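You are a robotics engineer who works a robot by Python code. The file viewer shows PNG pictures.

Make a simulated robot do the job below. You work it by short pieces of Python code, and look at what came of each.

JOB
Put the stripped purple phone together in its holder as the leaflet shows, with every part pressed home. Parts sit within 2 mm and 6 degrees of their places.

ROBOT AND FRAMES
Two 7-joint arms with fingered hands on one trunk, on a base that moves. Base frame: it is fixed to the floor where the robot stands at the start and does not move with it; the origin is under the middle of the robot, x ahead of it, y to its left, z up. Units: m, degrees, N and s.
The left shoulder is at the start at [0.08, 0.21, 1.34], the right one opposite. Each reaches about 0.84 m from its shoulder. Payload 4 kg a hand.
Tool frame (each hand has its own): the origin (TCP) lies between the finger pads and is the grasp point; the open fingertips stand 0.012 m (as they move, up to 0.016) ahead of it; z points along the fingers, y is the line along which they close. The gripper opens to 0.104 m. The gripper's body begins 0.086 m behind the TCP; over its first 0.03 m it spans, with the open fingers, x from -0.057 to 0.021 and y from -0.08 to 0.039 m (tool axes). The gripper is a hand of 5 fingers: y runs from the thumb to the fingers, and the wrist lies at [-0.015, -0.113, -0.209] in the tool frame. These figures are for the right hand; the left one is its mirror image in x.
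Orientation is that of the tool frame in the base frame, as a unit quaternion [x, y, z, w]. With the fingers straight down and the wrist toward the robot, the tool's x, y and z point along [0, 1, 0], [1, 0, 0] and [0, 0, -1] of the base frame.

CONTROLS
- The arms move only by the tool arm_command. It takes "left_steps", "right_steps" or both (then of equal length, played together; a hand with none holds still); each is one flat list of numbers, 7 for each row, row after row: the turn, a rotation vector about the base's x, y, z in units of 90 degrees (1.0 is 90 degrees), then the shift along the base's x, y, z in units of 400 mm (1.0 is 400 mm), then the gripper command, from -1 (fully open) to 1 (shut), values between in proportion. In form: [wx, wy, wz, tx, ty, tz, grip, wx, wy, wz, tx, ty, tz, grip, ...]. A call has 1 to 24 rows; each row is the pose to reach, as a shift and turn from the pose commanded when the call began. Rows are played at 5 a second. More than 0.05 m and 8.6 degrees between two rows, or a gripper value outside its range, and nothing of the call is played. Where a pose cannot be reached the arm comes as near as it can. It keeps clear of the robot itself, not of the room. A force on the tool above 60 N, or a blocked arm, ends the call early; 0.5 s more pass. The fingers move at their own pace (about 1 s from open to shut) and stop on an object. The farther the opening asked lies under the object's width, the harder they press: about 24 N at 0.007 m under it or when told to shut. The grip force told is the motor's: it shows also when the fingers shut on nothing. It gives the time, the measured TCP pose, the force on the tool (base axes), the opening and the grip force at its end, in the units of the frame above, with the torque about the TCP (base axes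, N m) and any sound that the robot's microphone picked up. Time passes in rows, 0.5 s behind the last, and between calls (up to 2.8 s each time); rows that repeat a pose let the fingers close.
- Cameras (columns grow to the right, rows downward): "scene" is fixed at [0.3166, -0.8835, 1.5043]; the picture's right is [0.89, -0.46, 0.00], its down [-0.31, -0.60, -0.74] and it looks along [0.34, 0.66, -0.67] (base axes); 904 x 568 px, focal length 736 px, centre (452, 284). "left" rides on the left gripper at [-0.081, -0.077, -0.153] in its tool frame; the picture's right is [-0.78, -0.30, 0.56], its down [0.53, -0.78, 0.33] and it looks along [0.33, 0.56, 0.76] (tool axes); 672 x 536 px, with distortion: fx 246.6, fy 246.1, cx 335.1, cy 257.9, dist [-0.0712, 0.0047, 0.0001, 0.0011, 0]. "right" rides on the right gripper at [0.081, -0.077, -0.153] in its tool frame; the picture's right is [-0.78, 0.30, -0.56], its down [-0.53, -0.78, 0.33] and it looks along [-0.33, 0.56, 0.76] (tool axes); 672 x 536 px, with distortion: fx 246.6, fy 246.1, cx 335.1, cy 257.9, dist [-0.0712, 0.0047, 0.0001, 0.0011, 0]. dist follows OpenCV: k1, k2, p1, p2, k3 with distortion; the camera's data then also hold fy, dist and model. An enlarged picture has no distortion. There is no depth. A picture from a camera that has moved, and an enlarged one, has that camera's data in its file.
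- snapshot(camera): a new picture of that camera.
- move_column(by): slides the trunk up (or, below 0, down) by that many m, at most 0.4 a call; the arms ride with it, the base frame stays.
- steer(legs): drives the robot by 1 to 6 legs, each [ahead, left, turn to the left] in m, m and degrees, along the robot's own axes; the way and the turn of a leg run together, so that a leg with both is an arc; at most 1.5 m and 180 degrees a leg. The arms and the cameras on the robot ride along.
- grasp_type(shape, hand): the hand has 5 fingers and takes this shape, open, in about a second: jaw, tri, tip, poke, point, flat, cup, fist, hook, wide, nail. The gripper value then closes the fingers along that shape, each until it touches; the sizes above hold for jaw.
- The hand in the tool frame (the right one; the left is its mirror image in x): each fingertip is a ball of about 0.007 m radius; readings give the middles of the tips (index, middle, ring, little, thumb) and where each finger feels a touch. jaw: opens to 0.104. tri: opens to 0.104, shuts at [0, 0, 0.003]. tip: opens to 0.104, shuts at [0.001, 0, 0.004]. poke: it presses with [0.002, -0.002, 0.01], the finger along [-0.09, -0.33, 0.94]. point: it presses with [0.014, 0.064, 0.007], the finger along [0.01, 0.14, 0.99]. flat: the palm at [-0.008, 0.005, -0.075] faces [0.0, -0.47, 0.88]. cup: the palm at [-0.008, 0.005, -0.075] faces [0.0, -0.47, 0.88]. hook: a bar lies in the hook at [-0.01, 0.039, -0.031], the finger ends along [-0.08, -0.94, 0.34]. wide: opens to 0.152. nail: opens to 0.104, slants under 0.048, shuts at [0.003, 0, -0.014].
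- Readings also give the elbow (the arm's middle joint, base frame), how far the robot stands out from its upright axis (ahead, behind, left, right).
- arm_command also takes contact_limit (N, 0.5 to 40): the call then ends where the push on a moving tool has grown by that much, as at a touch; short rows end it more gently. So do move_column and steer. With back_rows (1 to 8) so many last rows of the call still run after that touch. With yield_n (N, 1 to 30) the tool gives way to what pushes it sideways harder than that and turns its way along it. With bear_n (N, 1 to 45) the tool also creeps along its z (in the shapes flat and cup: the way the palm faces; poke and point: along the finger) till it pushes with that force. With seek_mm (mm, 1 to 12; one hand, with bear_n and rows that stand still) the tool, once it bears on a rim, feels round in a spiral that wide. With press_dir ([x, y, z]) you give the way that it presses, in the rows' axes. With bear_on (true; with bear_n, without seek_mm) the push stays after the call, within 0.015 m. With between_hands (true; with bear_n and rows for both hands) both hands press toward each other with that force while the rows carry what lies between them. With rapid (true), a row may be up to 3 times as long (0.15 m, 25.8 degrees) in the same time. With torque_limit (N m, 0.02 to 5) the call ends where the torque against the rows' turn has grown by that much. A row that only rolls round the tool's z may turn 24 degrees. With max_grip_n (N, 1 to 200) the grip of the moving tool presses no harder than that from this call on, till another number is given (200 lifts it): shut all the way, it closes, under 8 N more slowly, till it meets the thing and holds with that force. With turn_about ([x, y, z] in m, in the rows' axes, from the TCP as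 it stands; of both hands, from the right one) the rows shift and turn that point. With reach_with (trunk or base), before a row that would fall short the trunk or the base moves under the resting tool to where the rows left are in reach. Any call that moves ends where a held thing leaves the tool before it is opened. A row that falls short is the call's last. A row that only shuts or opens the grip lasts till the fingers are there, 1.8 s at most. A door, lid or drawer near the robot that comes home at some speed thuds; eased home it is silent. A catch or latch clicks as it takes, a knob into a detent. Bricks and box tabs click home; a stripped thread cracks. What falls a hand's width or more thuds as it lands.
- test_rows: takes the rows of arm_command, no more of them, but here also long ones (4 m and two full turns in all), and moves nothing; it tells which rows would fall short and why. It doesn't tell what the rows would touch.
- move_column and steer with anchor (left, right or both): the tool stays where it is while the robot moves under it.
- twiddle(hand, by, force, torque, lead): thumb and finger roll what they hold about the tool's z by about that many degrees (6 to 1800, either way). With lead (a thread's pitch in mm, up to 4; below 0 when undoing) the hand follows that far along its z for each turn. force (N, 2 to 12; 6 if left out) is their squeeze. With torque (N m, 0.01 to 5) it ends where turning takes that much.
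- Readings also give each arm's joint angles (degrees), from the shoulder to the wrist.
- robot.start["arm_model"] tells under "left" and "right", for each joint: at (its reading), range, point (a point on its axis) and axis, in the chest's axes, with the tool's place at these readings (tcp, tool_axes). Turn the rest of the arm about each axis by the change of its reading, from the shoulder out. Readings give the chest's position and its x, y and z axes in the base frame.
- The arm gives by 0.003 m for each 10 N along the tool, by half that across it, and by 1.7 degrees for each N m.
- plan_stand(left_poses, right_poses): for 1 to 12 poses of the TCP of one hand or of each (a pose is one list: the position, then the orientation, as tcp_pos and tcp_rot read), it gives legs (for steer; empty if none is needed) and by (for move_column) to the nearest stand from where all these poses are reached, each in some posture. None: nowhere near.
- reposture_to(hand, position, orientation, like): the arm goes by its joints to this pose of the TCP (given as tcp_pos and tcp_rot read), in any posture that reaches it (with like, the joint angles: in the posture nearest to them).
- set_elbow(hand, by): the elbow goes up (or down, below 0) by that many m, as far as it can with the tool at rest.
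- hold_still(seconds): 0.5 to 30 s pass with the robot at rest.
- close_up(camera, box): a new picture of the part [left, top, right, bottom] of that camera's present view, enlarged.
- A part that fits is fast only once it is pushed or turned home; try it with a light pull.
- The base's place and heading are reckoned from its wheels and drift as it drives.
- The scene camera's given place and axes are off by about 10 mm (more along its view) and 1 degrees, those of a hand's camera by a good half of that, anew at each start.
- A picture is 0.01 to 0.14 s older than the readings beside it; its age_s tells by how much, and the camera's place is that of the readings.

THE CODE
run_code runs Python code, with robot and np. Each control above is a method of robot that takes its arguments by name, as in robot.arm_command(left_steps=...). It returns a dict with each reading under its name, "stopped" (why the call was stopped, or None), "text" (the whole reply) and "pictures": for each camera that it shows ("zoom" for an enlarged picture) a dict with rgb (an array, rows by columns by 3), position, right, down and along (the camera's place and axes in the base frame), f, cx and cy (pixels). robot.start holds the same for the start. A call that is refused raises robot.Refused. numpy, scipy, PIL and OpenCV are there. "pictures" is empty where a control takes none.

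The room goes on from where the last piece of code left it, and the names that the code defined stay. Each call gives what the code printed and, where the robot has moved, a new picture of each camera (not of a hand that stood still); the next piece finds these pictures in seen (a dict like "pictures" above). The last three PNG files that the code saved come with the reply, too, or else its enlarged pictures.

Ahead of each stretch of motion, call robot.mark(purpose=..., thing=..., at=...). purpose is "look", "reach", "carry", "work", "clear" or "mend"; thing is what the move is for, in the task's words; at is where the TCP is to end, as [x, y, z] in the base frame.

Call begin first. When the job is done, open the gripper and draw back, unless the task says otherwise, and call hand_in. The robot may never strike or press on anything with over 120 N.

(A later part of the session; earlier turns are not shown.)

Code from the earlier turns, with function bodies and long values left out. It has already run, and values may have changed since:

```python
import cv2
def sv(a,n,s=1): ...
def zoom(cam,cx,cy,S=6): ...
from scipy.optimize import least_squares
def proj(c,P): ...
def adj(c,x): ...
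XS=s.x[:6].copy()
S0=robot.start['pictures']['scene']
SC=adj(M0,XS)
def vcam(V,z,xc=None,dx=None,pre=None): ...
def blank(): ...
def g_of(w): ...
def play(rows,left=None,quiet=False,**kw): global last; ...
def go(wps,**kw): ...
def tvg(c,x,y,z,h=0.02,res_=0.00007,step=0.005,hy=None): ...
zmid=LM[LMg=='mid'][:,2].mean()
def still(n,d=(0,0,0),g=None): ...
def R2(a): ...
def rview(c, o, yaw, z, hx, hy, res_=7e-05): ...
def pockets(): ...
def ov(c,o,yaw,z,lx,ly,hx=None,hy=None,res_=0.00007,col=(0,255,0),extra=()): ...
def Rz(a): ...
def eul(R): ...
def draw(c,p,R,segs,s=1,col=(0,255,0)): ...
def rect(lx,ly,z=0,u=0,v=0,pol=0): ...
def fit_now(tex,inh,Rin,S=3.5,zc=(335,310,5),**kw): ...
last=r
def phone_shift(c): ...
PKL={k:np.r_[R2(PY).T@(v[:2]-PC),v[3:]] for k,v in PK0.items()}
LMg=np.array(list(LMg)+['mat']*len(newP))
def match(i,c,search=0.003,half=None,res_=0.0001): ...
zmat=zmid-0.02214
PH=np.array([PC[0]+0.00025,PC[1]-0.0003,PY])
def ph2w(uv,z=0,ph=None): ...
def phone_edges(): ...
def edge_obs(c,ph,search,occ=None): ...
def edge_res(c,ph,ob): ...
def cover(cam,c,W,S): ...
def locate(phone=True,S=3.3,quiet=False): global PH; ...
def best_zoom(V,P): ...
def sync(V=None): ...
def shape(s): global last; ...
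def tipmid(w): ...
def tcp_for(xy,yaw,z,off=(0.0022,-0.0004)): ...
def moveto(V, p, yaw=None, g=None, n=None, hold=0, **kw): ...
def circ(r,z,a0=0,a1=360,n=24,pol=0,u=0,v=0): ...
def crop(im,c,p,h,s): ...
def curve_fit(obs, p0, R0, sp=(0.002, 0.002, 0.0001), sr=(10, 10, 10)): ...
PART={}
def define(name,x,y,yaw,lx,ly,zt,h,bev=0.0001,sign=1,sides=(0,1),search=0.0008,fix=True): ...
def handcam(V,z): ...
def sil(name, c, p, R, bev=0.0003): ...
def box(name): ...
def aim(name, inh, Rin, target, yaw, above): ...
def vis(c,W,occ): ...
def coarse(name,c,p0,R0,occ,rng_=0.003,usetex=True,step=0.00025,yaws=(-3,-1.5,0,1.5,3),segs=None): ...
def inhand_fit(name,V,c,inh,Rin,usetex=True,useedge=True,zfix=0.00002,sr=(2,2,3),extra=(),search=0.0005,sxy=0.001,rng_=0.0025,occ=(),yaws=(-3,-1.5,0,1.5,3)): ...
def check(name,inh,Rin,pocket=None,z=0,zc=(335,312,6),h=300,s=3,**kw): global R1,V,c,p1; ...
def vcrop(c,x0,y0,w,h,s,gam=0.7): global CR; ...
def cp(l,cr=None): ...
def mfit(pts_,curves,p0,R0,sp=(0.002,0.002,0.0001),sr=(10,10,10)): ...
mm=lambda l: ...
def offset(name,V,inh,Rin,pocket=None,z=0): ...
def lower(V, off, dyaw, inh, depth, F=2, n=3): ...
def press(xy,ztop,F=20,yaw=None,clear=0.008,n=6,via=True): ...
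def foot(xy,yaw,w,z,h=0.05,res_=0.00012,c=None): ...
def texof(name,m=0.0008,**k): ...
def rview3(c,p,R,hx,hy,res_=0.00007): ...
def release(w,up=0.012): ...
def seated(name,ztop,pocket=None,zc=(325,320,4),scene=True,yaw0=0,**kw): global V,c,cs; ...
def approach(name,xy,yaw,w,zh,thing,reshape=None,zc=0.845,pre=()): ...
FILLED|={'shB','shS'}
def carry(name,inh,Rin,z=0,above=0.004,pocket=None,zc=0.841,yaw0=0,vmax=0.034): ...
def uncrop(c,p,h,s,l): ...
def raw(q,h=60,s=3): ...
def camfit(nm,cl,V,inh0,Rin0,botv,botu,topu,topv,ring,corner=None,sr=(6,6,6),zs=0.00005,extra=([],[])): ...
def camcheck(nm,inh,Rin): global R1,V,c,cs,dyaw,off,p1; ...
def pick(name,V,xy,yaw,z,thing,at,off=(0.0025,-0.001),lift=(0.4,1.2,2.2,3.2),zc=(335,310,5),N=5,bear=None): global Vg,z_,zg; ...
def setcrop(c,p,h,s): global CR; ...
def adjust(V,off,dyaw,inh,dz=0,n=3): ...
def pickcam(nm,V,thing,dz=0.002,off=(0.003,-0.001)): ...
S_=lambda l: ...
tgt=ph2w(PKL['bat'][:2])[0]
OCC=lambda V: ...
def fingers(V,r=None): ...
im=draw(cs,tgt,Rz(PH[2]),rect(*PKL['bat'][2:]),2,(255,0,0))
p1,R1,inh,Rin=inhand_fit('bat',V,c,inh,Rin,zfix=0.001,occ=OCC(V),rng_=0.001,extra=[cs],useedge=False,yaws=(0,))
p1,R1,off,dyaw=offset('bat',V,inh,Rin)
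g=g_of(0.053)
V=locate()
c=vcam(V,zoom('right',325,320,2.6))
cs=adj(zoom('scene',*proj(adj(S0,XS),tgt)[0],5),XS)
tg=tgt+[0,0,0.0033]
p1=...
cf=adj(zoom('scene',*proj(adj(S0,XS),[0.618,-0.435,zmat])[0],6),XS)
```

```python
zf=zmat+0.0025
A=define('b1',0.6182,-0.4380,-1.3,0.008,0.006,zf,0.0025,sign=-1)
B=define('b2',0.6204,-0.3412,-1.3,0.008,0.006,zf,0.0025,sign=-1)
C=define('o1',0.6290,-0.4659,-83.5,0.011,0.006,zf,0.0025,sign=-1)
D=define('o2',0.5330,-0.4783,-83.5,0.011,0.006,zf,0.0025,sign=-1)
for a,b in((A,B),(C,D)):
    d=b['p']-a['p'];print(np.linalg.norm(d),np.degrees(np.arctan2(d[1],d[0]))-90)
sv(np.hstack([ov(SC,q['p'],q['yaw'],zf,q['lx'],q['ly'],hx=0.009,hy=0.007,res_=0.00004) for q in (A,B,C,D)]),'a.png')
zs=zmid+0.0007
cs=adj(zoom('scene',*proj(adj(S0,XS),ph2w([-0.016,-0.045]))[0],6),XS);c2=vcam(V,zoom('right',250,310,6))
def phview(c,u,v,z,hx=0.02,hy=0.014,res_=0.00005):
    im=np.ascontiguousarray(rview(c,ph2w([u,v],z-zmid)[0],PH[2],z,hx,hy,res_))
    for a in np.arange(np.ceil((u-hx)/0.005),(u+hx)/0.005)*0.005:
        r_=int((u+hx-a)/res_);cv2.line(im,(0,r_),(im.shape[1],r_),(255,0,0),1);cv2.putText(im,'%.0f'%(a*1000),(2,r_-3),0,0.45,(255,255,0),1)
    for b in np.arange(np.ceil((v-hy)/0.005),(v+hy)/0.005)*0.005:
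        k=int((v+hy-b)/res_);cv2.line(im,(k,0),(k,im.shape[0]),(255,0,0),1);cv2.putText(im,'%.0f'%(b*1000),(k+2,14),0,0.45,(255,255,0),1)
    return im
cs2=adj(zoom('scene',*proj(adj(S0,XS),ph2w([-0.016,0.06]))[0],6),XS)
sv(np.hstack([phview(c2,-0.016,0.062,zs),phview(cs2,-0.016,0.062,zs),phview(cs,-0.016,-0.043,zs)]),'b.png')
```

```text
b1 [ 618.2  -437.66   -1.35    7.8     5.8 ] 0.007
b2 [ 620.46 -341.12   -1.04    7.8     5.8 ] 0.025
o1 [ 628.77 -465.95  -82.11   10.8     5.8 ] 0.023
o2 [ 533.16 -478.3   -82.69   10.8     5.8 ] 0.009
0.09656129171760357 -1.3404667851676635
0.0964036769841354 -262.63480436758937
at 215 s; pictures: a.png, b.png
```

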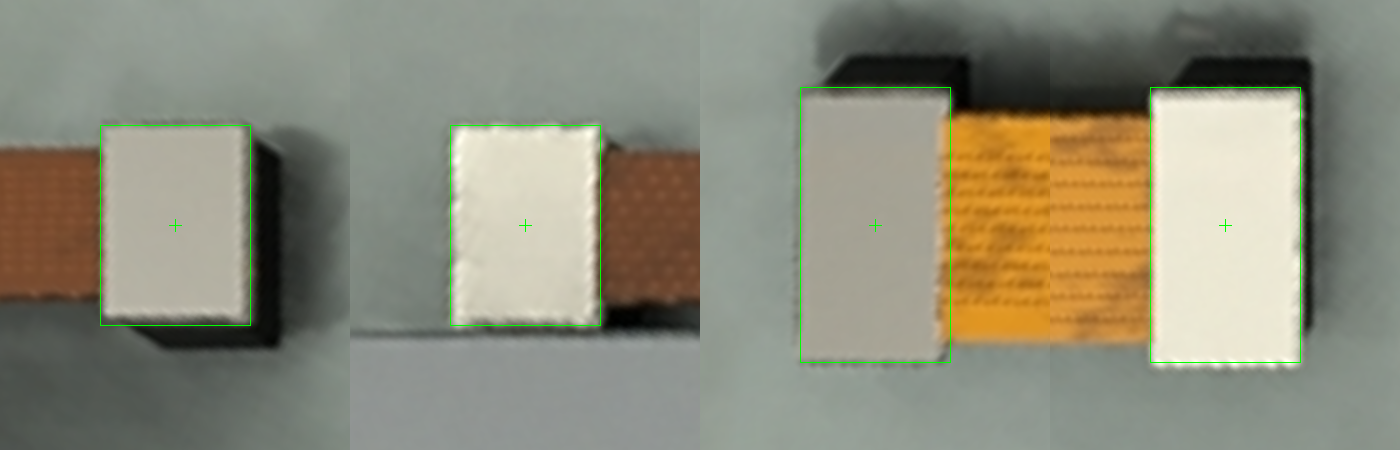

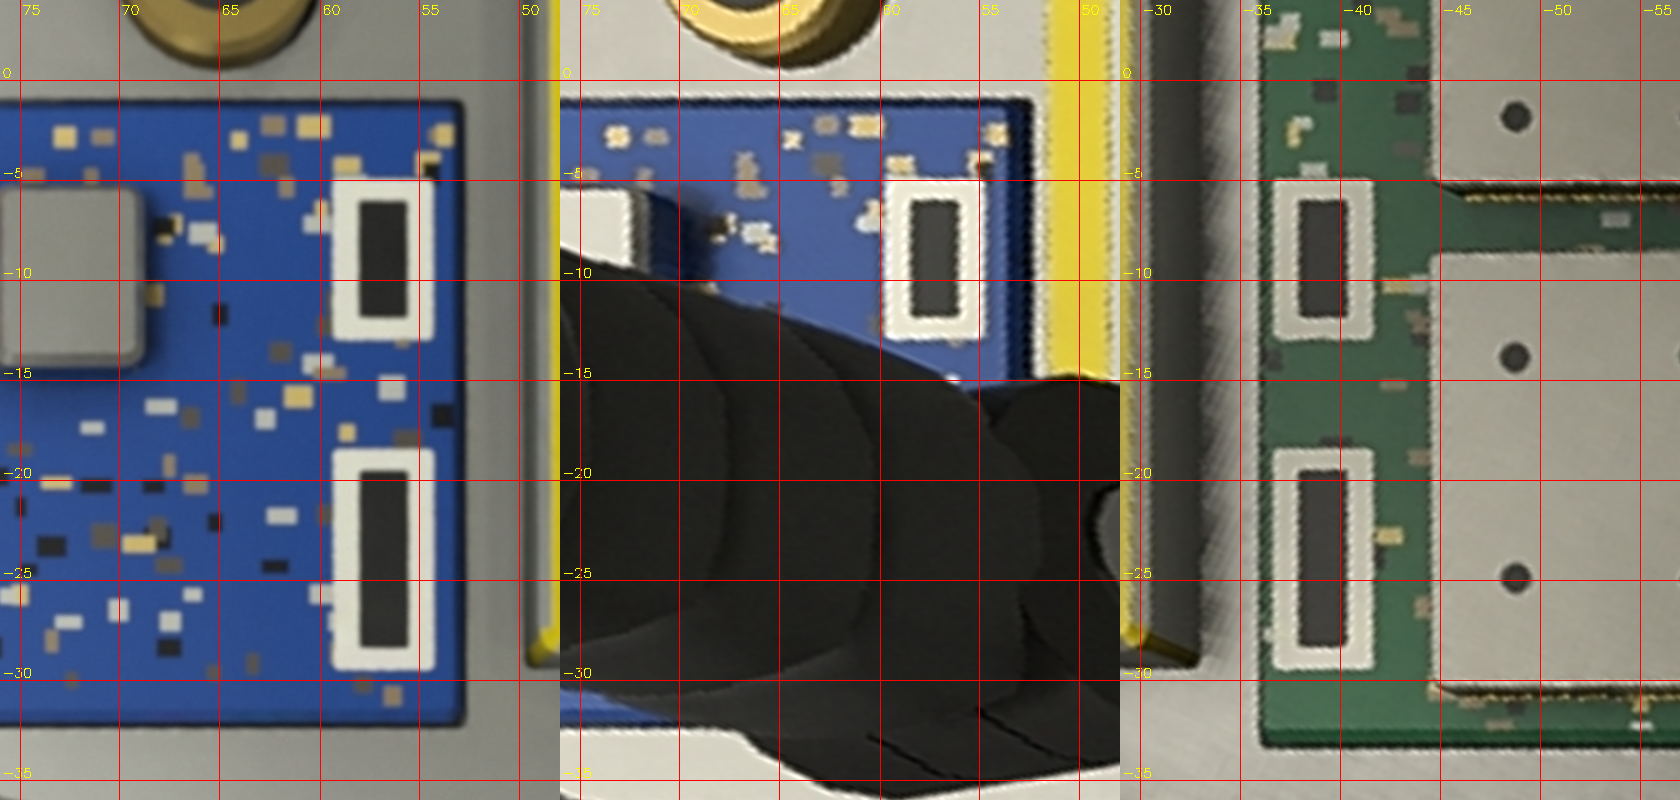

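```python
zf=zmat+0.0029
A=define('b1',0.6180,-0.4379,-1.3,0.008,0.006,zf,0.0029,sign=-1)
B=define('b2',0.6203,-0.3414,-1.3,0.008,0.006,zf,0.0029,sign=-1)
C=define('o1',0.6286,-0.4662,-82.6,0.011,0.006,zf,0.0029,sign=-1)
D=define('o2',0.5330,-0.4785,-82.6,0.011,0.006,zf,0.0029,sign=-1)
PART['brown']=dict(p=(A['p']+B['p'])/2,yaw=-1.34,lx=0.008,ly=0.1025,h=0.0029)
PART['orange']=dict(p=(C['p']+D['p'])/2,yaw=-82.63,lx=0.011,ly=0.1025,h=0.0029)
PKL['brown']=(-0.009,0.00895,0.008,0.1014);PKL['orange']=(-0.024,0.00895,0.011,0.1014);FILLED|={'brown','orange'}
print(set(LMg))
gp=A['p'][:2]+[0,-0.0018]
approach('brown',gp,-1.3,0.008,0.817,'brown flex cable',reshape='nail',zc=0.850)
V=locate();c=vcam(V,zoom('right',335,320,3.5));cs=adj(zoom('scene',*proj(adj(S0,XS),[0.605,-0.44,0.825])[0],6),XS)
print(last['right_fingertips'])
sv(cv2.resize(c['rgb'],None,fx=1.7,fy=1.7,interpolation=cv2.INTER_CUBIC),'a.png');sv(cv2.resize(cs['rgb'],None,fx=1.5,fy=1.5,interpolation=cv2.INTER_CUBIC),'b.png')
```

```text
b1 [ 618.03 -437.91   -1.33    7.8     5.8 ] 0.007
b2 [ 620.28 -341.43   -1.03    7.8     5.8 ] 0.025
o1 [ 628.59 -466.18  -82.11   10.8     5.8 ] 0.023
o2 [ 533.03 -478.53  -82.69   10.8     5.8 ] 0.009
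{np.str_('sub'), np.str_('screw'), np.str_('glass'), np.str_('covS'), np.str_('bat'), np.str_('mat'), np.str_('big'), np.str_('covB'), np.str_('shS'), np.str_('shB'), np.str_('mid'), np.str_('gold'), np.str_('white'), np.str_('black'), np.str_('main'), np.str_('vib')}
stop: None | t 219.8 pos [0.6184, -0.4414, 0.817] cmd [ 0.6184 -0.4419  0.817 ] yaw -1.3 F [-0.4, 0.6, -0.4] w 0.0109 gf 0.0 tips [0.003, 0.0107, -0.0136] [0.0024, -0.0143, -0.0141]
   > right joints allow a turn about the tool's z of: [200.0, -160.0]
fit [(50, 0.32), (46, 0.19), (47, 0.32)] tool [ 0.6178 -0.4421  0.8169] yaw -1.33 z [-0.0036  0.0031] | phone [0.35 0.47 0.02]
[[0.003, 0.0107, -0.0136], [-0.0094, -0.0039, -0.0475], [-0.0253, -0.0074, -0.056], [-0.0353, -0.0078, -0.0617], [0.0024, -0.0143, -0.0141]]
at 220 s; pictures: scene, right, a.png, b.png
```

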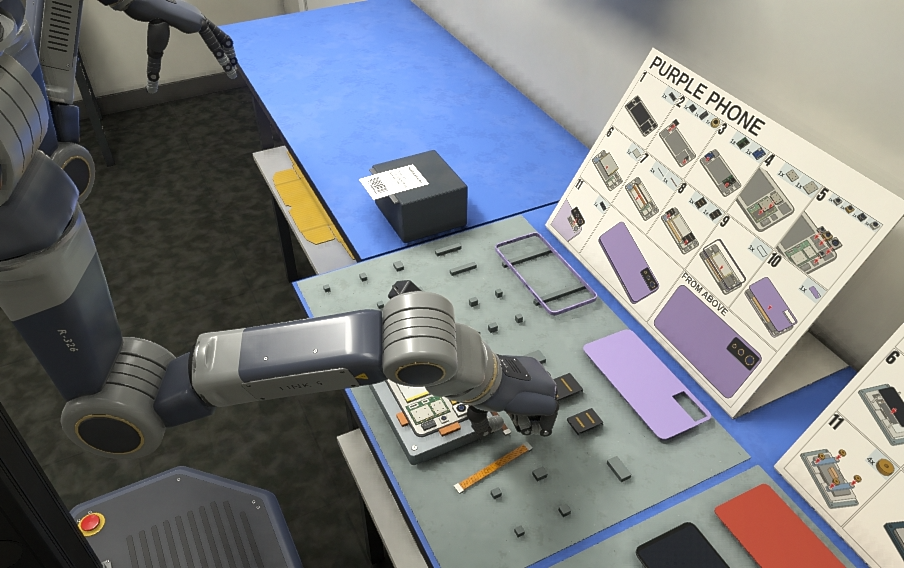

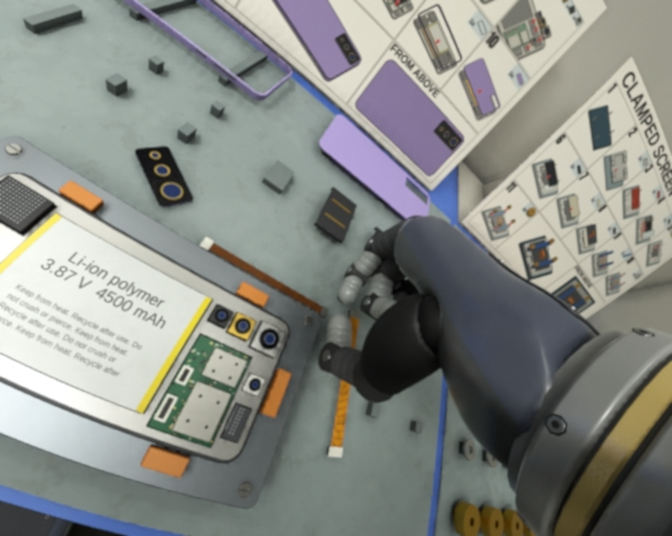

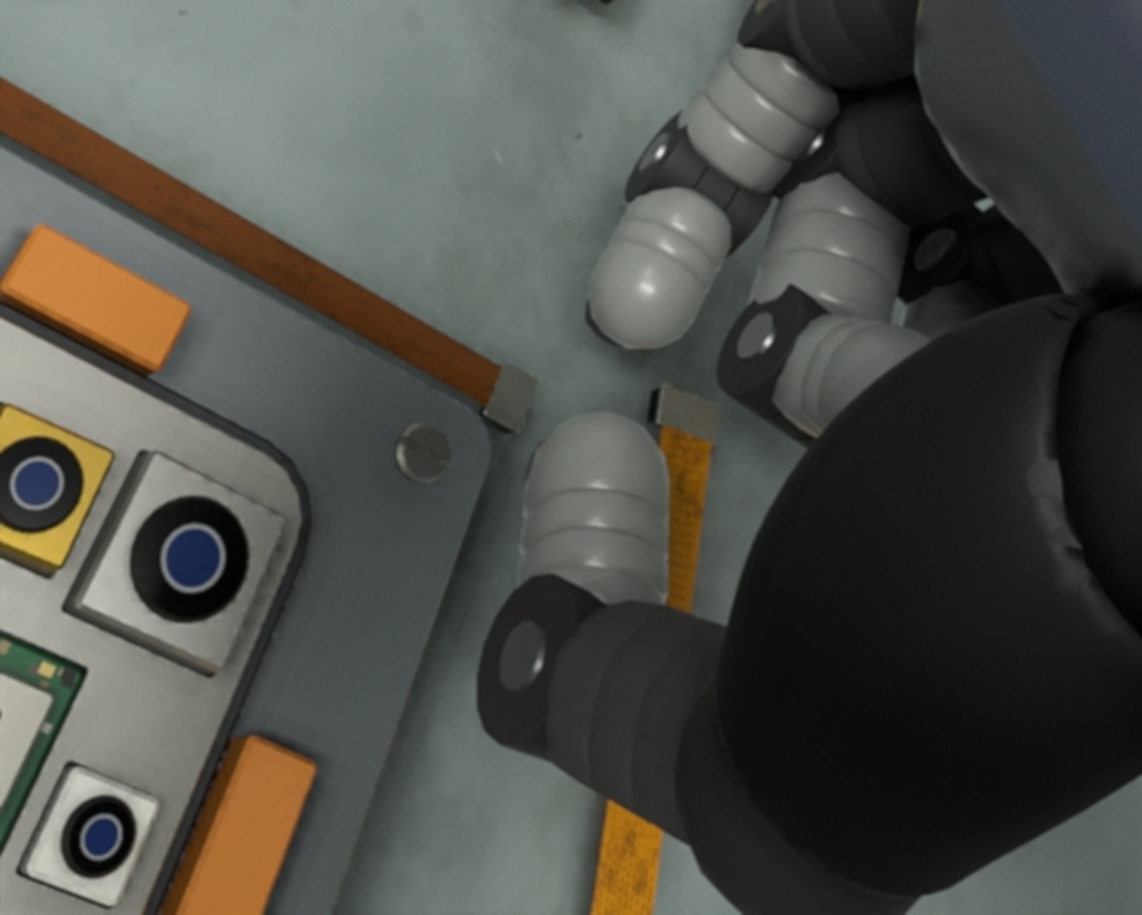

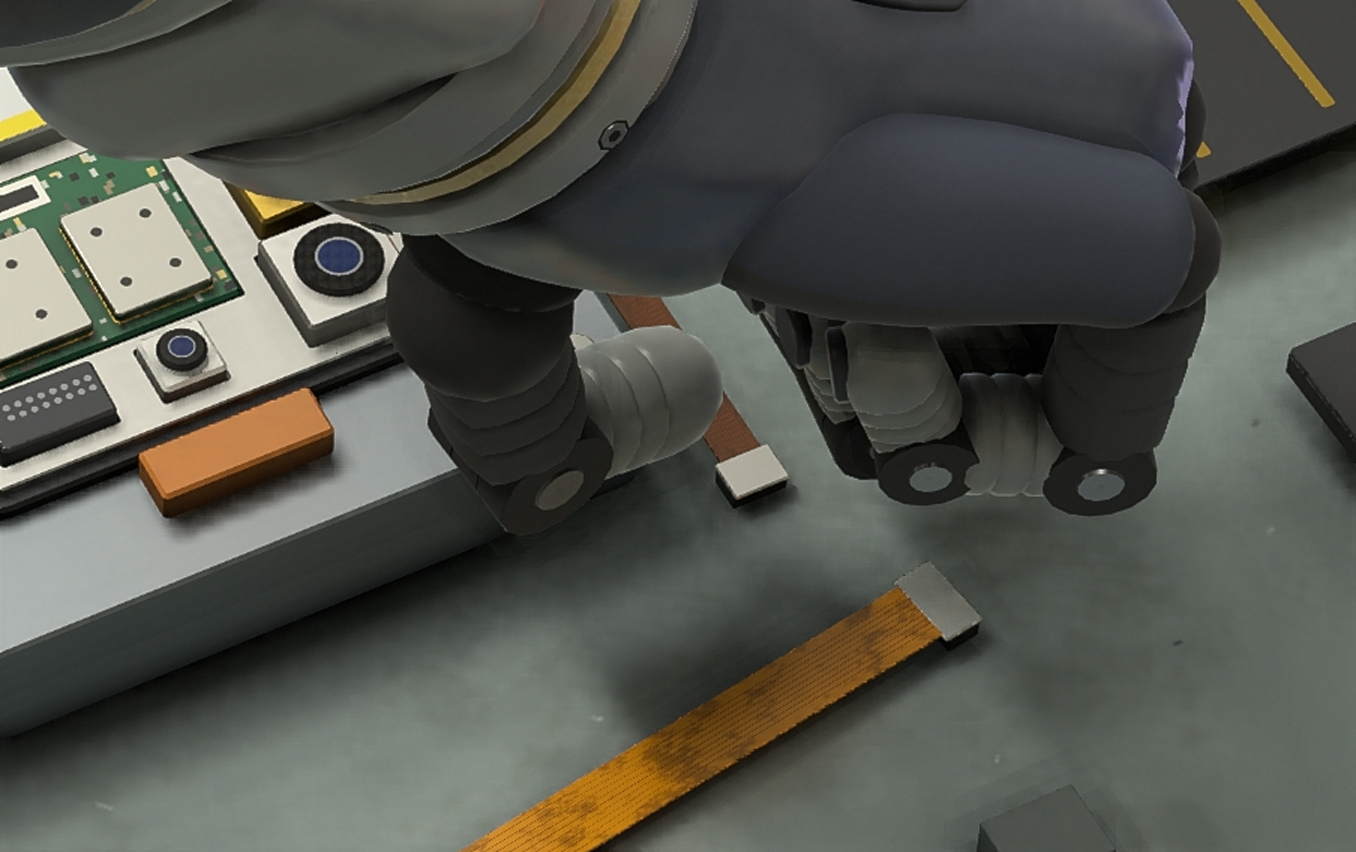

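```python
def ry(c,u,v):
    d=np.array(c['along'])+np.array(c['right'])*(u-c['cx'])/c['f']+np.array(c['down'])*(v-c['cy'])/c['f'];return np.array(c['position']),d/np.linalg.norm(d)
o1,d1=ry(c,522/1.7,655/1.7);o2,d2=ry(cs,560/1.5,489/1.5)
ball=V['p']+V['R'].apply(last['right_fingertips'][4])
ob,db=ry(c,601/1.7,478/1.7);ob2,db2=ry(cs,665/1.5,383/1.5)
t=np.linalg.lstsq(np.c_[db,-db2],ob2-ob,rcond=None)[0];b2=(ob+t[0]*db+ob2+t[1]*db2)/2;print('ball',ball,b2)
for L in (0.016,0.018,0.020):
    def f(t):
        a=o1+t[0]*d1;b=o2+t[1]*d2;return [np.linalg.norm(a-b)-L,(a-b)@((a+b)/2-ball)/0.024]
    s=least_squares(f,[0.14,0.85]);a=o1+s.x[0]*d1;b=o2+s.x[1]*d2;print(L,a,b,np.linalg.norm((a+b)/2-ball),s.fun)
blank()
```

```text
ball [ 0.6036 -0.4394  0.831 ] [ 0.6032 -0.4388  0.8332]
0.016 [ 0.5829 -0.438   0.8284] [ 0.591  -0.4352  0.8149] 0.019257821357647108 [0. 0.]
0.018 [ 0.5825 -0.4371  0.83  ] [ 0.5912 -0.4349  0.8144] 0.019173185592050418 [0. 0.]
0.02 [ 0.5822 -0.4363  0.8315] [ 0.5915 -0.4345  0.8138] 0.019148109689379415 [ 0. -0.]
at 220 s; pictures: z.png
```

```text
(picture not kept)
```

```python
for z in (0.830,0.833,0.836,0.839,0.842):
    a=o1+d1*(z-o1[2])/d1[2];b=o2+d2*(z-o2[2])/d2[2];print(z,a,b)
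for L in (0.016,0.018):
  for z0 in((0.84,0.836),(0.83,0.84)):
    def f(t):
        a=o1+t[0]*d1;b=o2+t[1]*d2;return [np.linalg.norm(a-b)-L,np.linalg.norm((a+b)/2-ball)-0.0235]
    s=least_squares(f,[(z0[0]-o1[2])/d1[2],(z0[1]-o2[2])/d2[2]]);a=o1+s.x[0]*d1;b=o2+s.x[1]*d2;print(L,a,b,(a-b)@((a+b)/2-ball)/0.024,s.fun)
blank()
```

```text
0.83 [ 0.5825 -0.4371  0.83  ] [ 0.585  -0.4448  0.83  ]
0.833 [ 0.5818 -0.4354  0.833 ] [ 0.5838 -0.4468  0.833 ]
0.836 [ 0.5811 -0.4337  0.836 ] [ 0.5826 -0.4487  0.836 ]
0.839 [ 0.5804 -0.4321  0.839 ] [ 0.5814 -0.4506  0.839 ]
0.842 [ 0.5797 -0.4304  0.842 ] [ 0.5802 -0.4525  0.842 ]
0.016 [ 0.5811 -0.4338  0.8359] [ 0.5818 -0.4499  0.8379] -0.0014508231876760574 [ 0.0002 -0.0005]
0.016 [ 0.5811 -0.4338  0.8359] [ 0.5818 -0.4499  0.8379] -0.0014511511133868627 [ 0.0002 -0.0005]
0.018 [ 0.5802 -0.4316  0.8399] [ 0.5823 -0.4492  0.8367] 0.002253294282761343 [0. 0.]
0.018 [ 0.5817 -0.4351  0.8336] [ 0.5808 -0.4516  0.8406] -0.005336653290936672 [0. 0.]
at 220 s; pictures: z.png
```

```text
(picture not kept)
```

```python
sync(V)
pg=np.array([0.6205,-0.4425,0.7968])
robot.mark(purpose='reach',thing='brown flex cable',at=list(pg))
go([(np.r_[pg[:2]+[0,-0.0005],0.812],None,None),(np.r_[pg[:2]+[0,-0.0005],0.800],None,None),(pg,None,None)],vmax=0.005,contact_limit=3)
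V=locate();c=vcam(V,zoom('right',335,320,5));cs=adj(zoom('scene',*proj(adj(S0,XS),[0.615,-0.44,0.81])[0],6),XS)
print(last['right_fingertips'],last['right_touch'])
sv(draw(c,A['p'],Rz(-1.3),box('b1'),1.6),'a.png');sv(cv2.resize(cs['rgb'],None,fx=1.2,fy=1.2,interpolation=cv2.INTER_CUBIC),'b.png')
```

```text
stop: None | t 221.4 pos [0.6205, -0.4415, 0.7968] cmd [ 0.6205 -0.4425  0.7968] yaw -1.3 F [0.1, 0.0, 1.0] w 0.0082 gf 0.1 tips [0.003, 0.0107, -0.0136] [0.0027, -0.0114, -0.0157]
   > right joints allow a turn about the tool's z of: [190.0, -160.0]
fit [(44, 0.44), (64, 0.13), (36, 0.29)] tool [ 0.6211 -0.4432  0.7967] yaw -1.32 z [-0.0037  0.0025] | phone [0.35 0.47 0.01]
Traceback (most recent call last):
  File "code122", line 6, in <module>
    print(last['right_fingertips'],last['right_touch'])
                                   ~~~~^^^^^^^^^^^^^^^
KeyError: 'right_touch'
at 221 s; pictures: scene, right, 965_zoom.png, 966_zoom.png, 967_zoom.png
```

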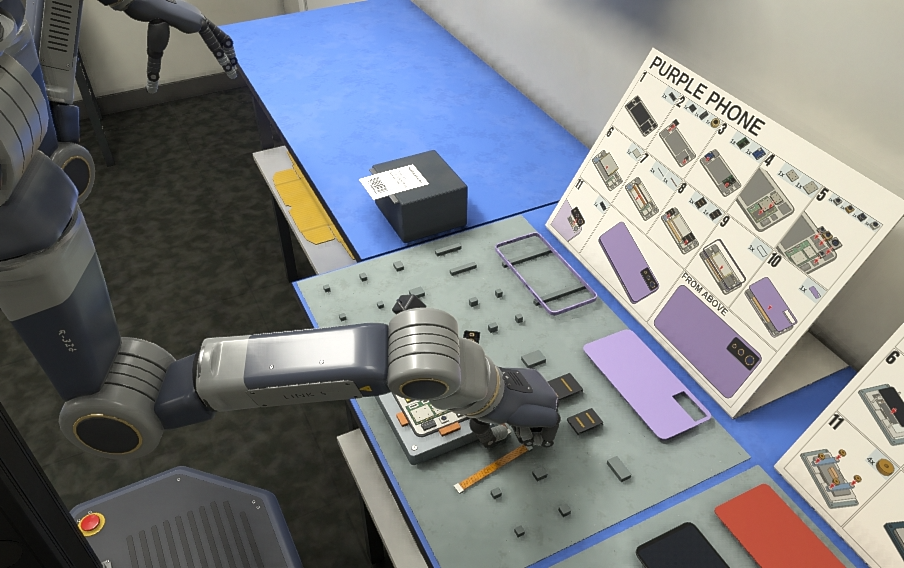

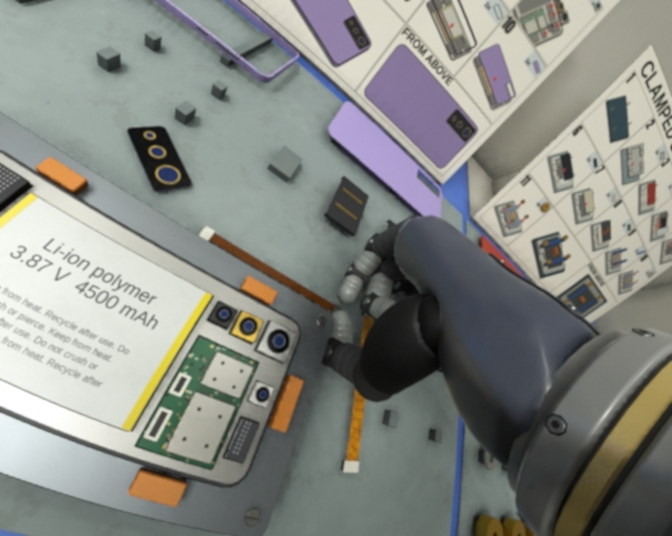

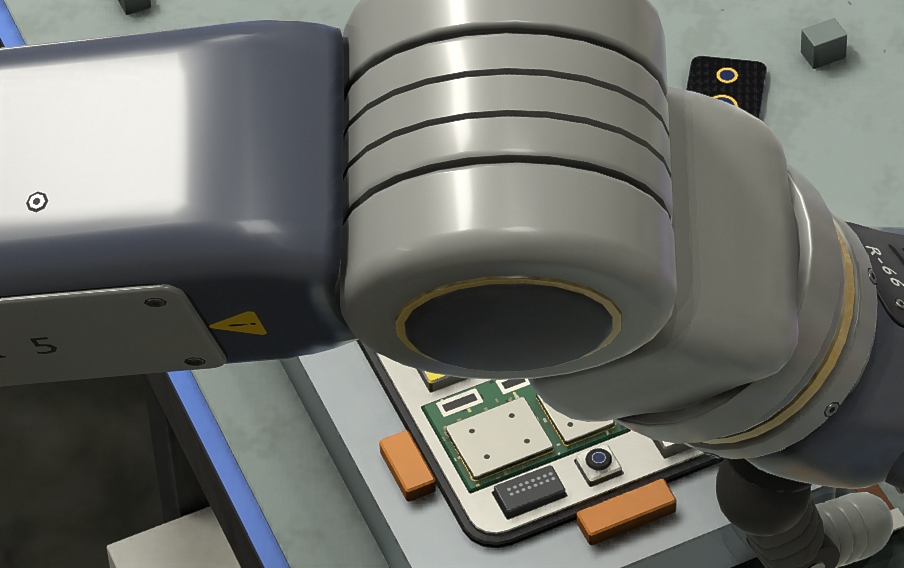

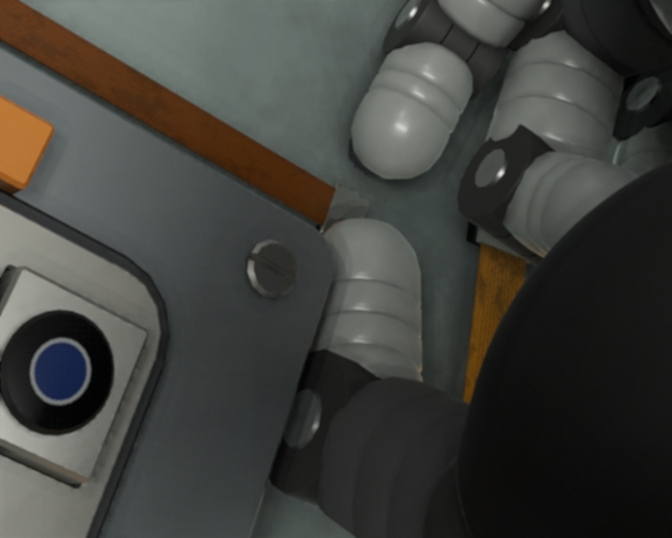

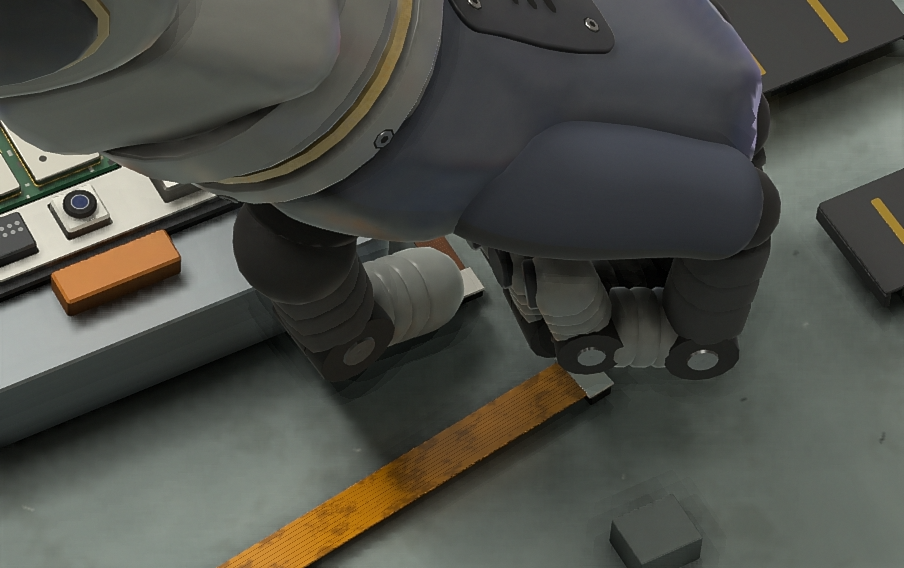

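```python
c=vcam(V,zoom('right',335,310,6))
def gam(c,g=0.7):
    cc=dict(c);cc['rgb']=(255*(cc['rgb']/255.)**g).astype(np.uint8);return cc
im1=crop(draw(gam(c),A['p'],Rz(-1.3),box('b1'),4),c,A['p'],350,4)
im2=crop(draw(gam(cs),A['p'],Rz(-1.3),box('b1'),5),cs,A['p'],350,5)
sv(np.hstack([im1,im2]),'a.png')
print(last['text'][last['text'].find('right_tcp_pos'):][:900])
```

```text
right_tcp_pos: [0.6205, -0.4415, 0.7968]
right_tcp_rot: [0.715, 0.699, -0.001, -0.001]
right_wrist_force: [0.1, 0.0, 1.0]
right_moment: [-0.01, 0.0, 0.0]
right_gripper_width: 0.0082
right_gripper_force: 0.1
right_shape: nail
right_fingertips: [[0.003, 0.0107, -0.0136], [-0.0094, -0.0039, -0.0475], [-0.0252, -0.0061, -0.0548], [-0.037, -0.008, -0.0622], [0.0027, -0.0114, -0.0157]]
right_joint angles: [20.9, 9.9, 7.0, 89.0, 16.0, -65.9, -29.0]
right_elbow: [0.2475, -0.3169, 0.9402]
right joints allow a turn about the tool's z of: [190.0, -160.0]
trunk travel left (down, up): [-0.615, 0.225]
robot x, y, heading: [0.1363, -0.0982, 0.0]
stands out: [0.54, 0.27, 0.38, 0.408]
chest position: [0.1378, -0.0982, 1.2394]
chest axes: [[1.0, 0.0012, -0.0015], [-0.0012, 1.0, 0.0], [0.0015, 0.0, 1.0]]
at 221 s; pictures: a.png
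```

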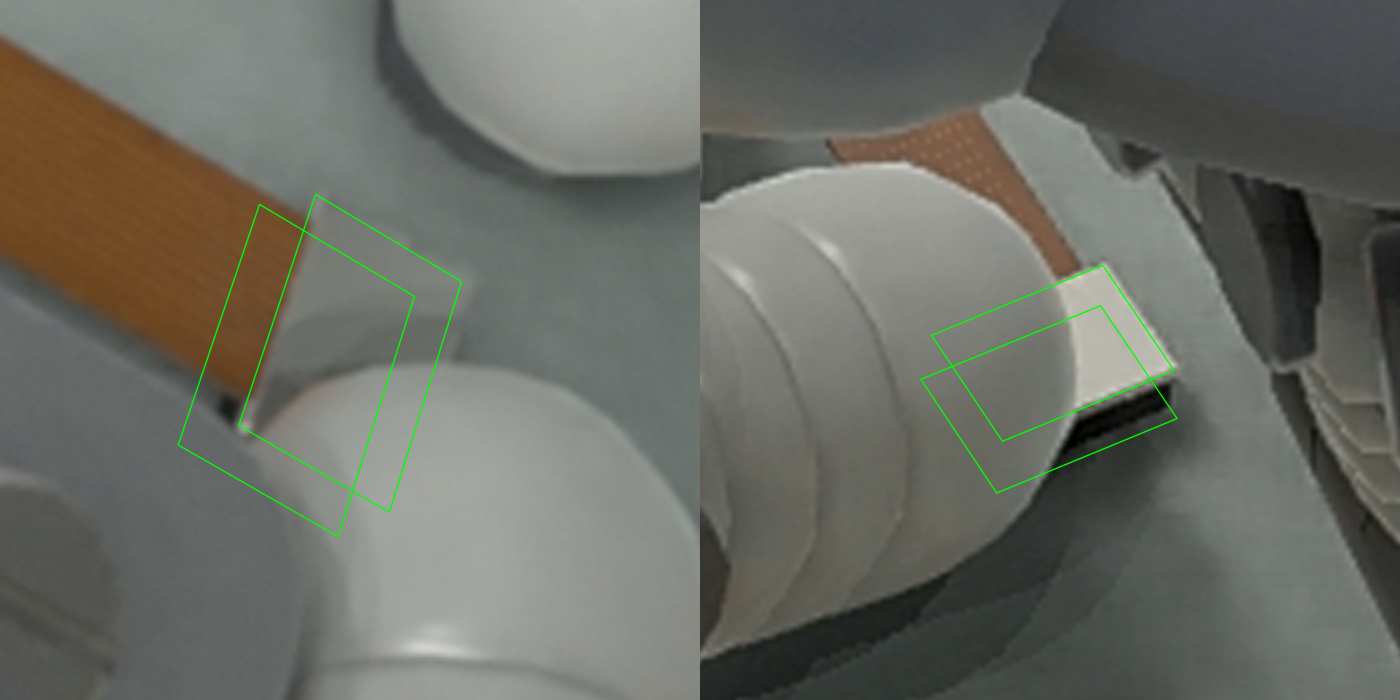

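```python
moveto(V,np.array([0.6203,-0.4424,0.7960]),n=2,hold=1)
play(still(1,g=1),max_grip_n=7)
Vg=locate();zg=zoom('right',335,310,6);sync(Vg)
tgt=ph2w([-0.009,-0.0392])[0]
robot.mark(purpose='carry',thing='brown flex cable',at=[tgt[0]+0.002,tgt[1]-0.0045,zmid-0.005])
play([[0,0,0,0.0003*k,-0.0002*k,0.008*k,1] for k in (0.15,0.45,0.75)])
V=locate();c=vcam(V,zoom('right',270,275,3.2));cs=adj(zoom('scene',*proj(adj(S0,XS),[0.615,-0.42,0.81])[0],6),XS)
Pb=PART['brown'];inh=Vg['R'].inv().apply(Pb['p']-Vg['p']);Rin=Vg['R'].inv()*Rz(Pb['yaw'])
def flexsegs(w,wr):
    s=[]
    for sg in(1,-1):
        for z in(0,-0.0029): s+=[(np.array(a)+[0,sg*0.04825,0],np.array(b)+[0,sg*0.04825,0],0) for a,b,_ in rect(w,0.006,z)]
        s.append((np.array([sg*wr/2,-0.04525,0]),np.array([sg*wr/2,0.04525,0]),0))
    return s
sv(draw(gam(c),V['p']+V['R'].apply(inh),V['R']*Rin,flexsegs(0.008,0.006),2),'a.png')
```

```text
stop: None | t 222.2 pos [0.6199, -0.4414, 0.7963] cmd [ 0.6203 -0.4424  0.796 ] yaw -1.3 F [-0.5, 0.1, 0.7] w 0.0082 gf 0.1 tips [0.003, 0.0107, -0.0136] [0.0027, -0.0114, -0.0157]
   > right joints allow a turn about the tool's z of: [190.0, -160.0]
stop: None | t 223.3 pos [0.6198, -0.4414, 0.7962] cmd [ 0.6203 -0.4424  0.796 ] yaw -1.3 F [-0.5, -1.0, 0.5] w 0.0029 gf 7.0 tips [0.004, 0.0077, -0.0141] [0.0035, -0.0101, -0.015]
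   > right_mean force: [0.03, -0.02, 0.2]
   > right_touch: [[0.0022, 0.0026, -0.0077], -, -, -, [0.0024, -0.0054, -0.0076]]
   > right joints allow a turn about the tool's z of: [190.0, -160.0]
fit [(44, 0.37), (63, 0.12), (35, 0.28)] tool [ 0.6201 -0.4416  0.7962] yaw -1.35 z [-0.0041  0.0026] | phone [0.35 0.46 0.01]
stop: None | t 224.4 pos [0.6192, -0.4398, 0.8028] cmd [ 0.6203 -0.4418  0.8022] yaw -1.3 F [0.5, -0.1, 0.3] w 0.0029 gf 7.5 tips [0.004, 0.0077, -0.0141] [0.0035, -0.0101, -0.015]
   > right_touch: [[0.0025, 0.0035, -0.008], -, -, -, [0.0018, -0.0058, -0.0079]]
   > right joints allow a turn about the tool's z of: [190.0, -160.0]
fit [(46, 0.25), (66, 0.12), (40, 0.27)] tool [ 0.6193 -0.4416  0.8021] yaw -1.36 z [-0.0044  0.0028] | phone [0.35 0.46 0.  ]
at 224 s; pictures: scene, right, a.png
```

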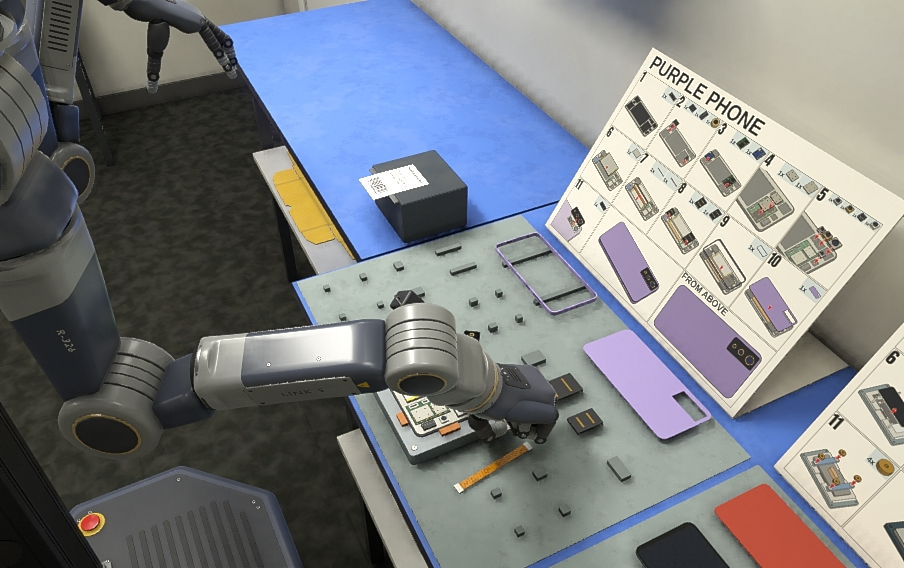

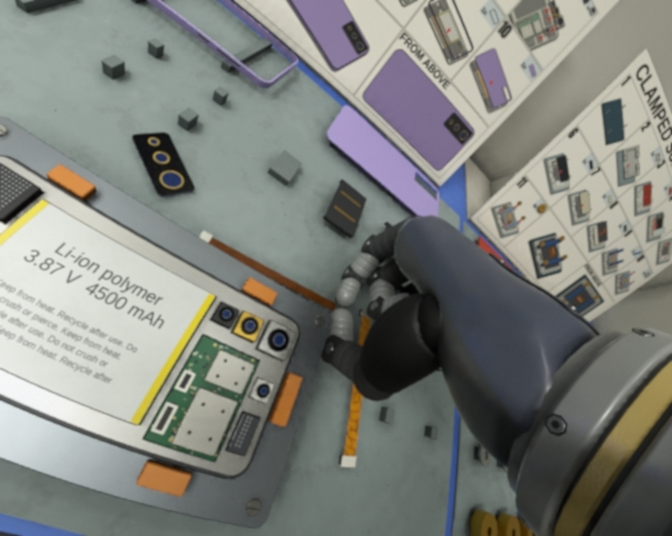

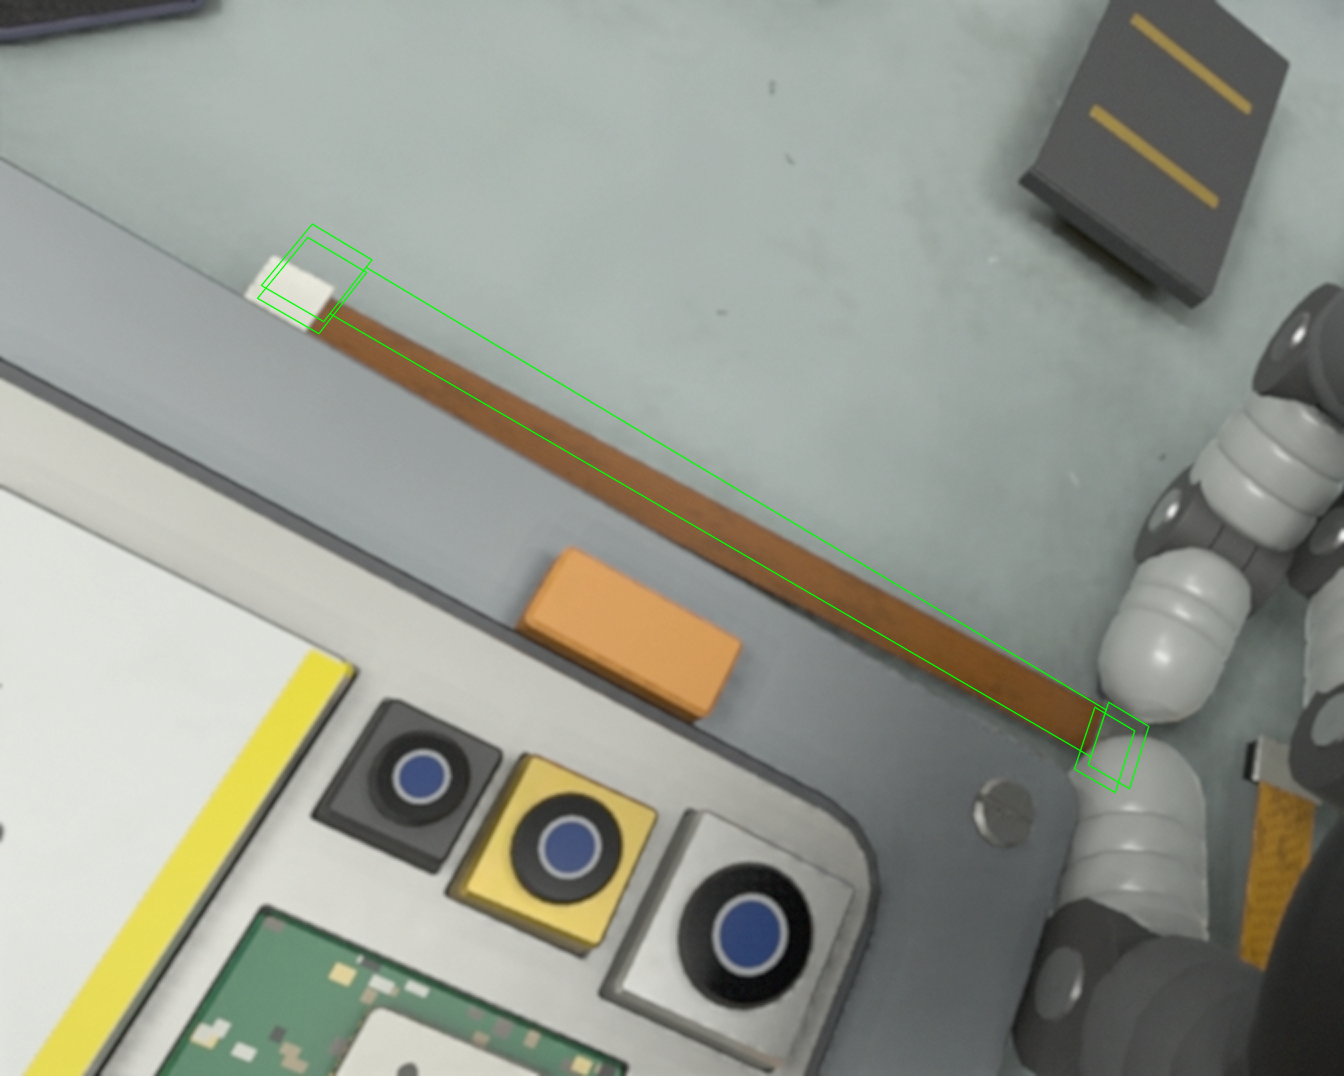

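```python
sync(V)
go([(V['p']+[0.001,-0.0005,0.02],None,1),(np.r_[V['p'][:2]+[0.001,0],0.848],None,1)],vmax=0.009)
V=locate();c=vcam(V,zoom('right',270,275,3.2));cs=adj(zoom('scene',*proj(adj(S0,XS),[0.62,-0.39,0.85])[0],5),XS)
sv(draw(gam(c),V['p']+V['R'].apply(inh),V['R']*Rin,flexsegs(0.008,0.006),2),'a.png')
sv(draw(gam(cs),V['p']+V['R'].apply(inh),V['R']*Rin,flexsegs(0.008,0.006),1.4),'b.png')
```

```text
stop: None | t 226.1 pos [0.6211, -0.4401, 0.8494] cmd [ 0.6203 -0.4416  0.848 ] yaw -1.3 F [0.3, -0.6, -0.2] w 0.0023 gf 7.2 tips [0.0033, 0.0079, -0.0131] [0.0035, -0.0101, -0.015]
   > right_touch: [[0.0022, 0.0028, -0.0077], -, -, -, [0.0019, -0.0045, -0.0071]]
   > right joints allow a turn about the tool's z of: [200.0, -170.0]
fit [(56, 0.36), (59, 0.2), (75, 0.33)] tool [ 0.6217 -0.4413  0.8484] yaw -1.32 z [-0.0029  0.0022] | phone [0.36 0.45 0.02]
at 226 s; pictures: scene, right, a.png, b.png
```

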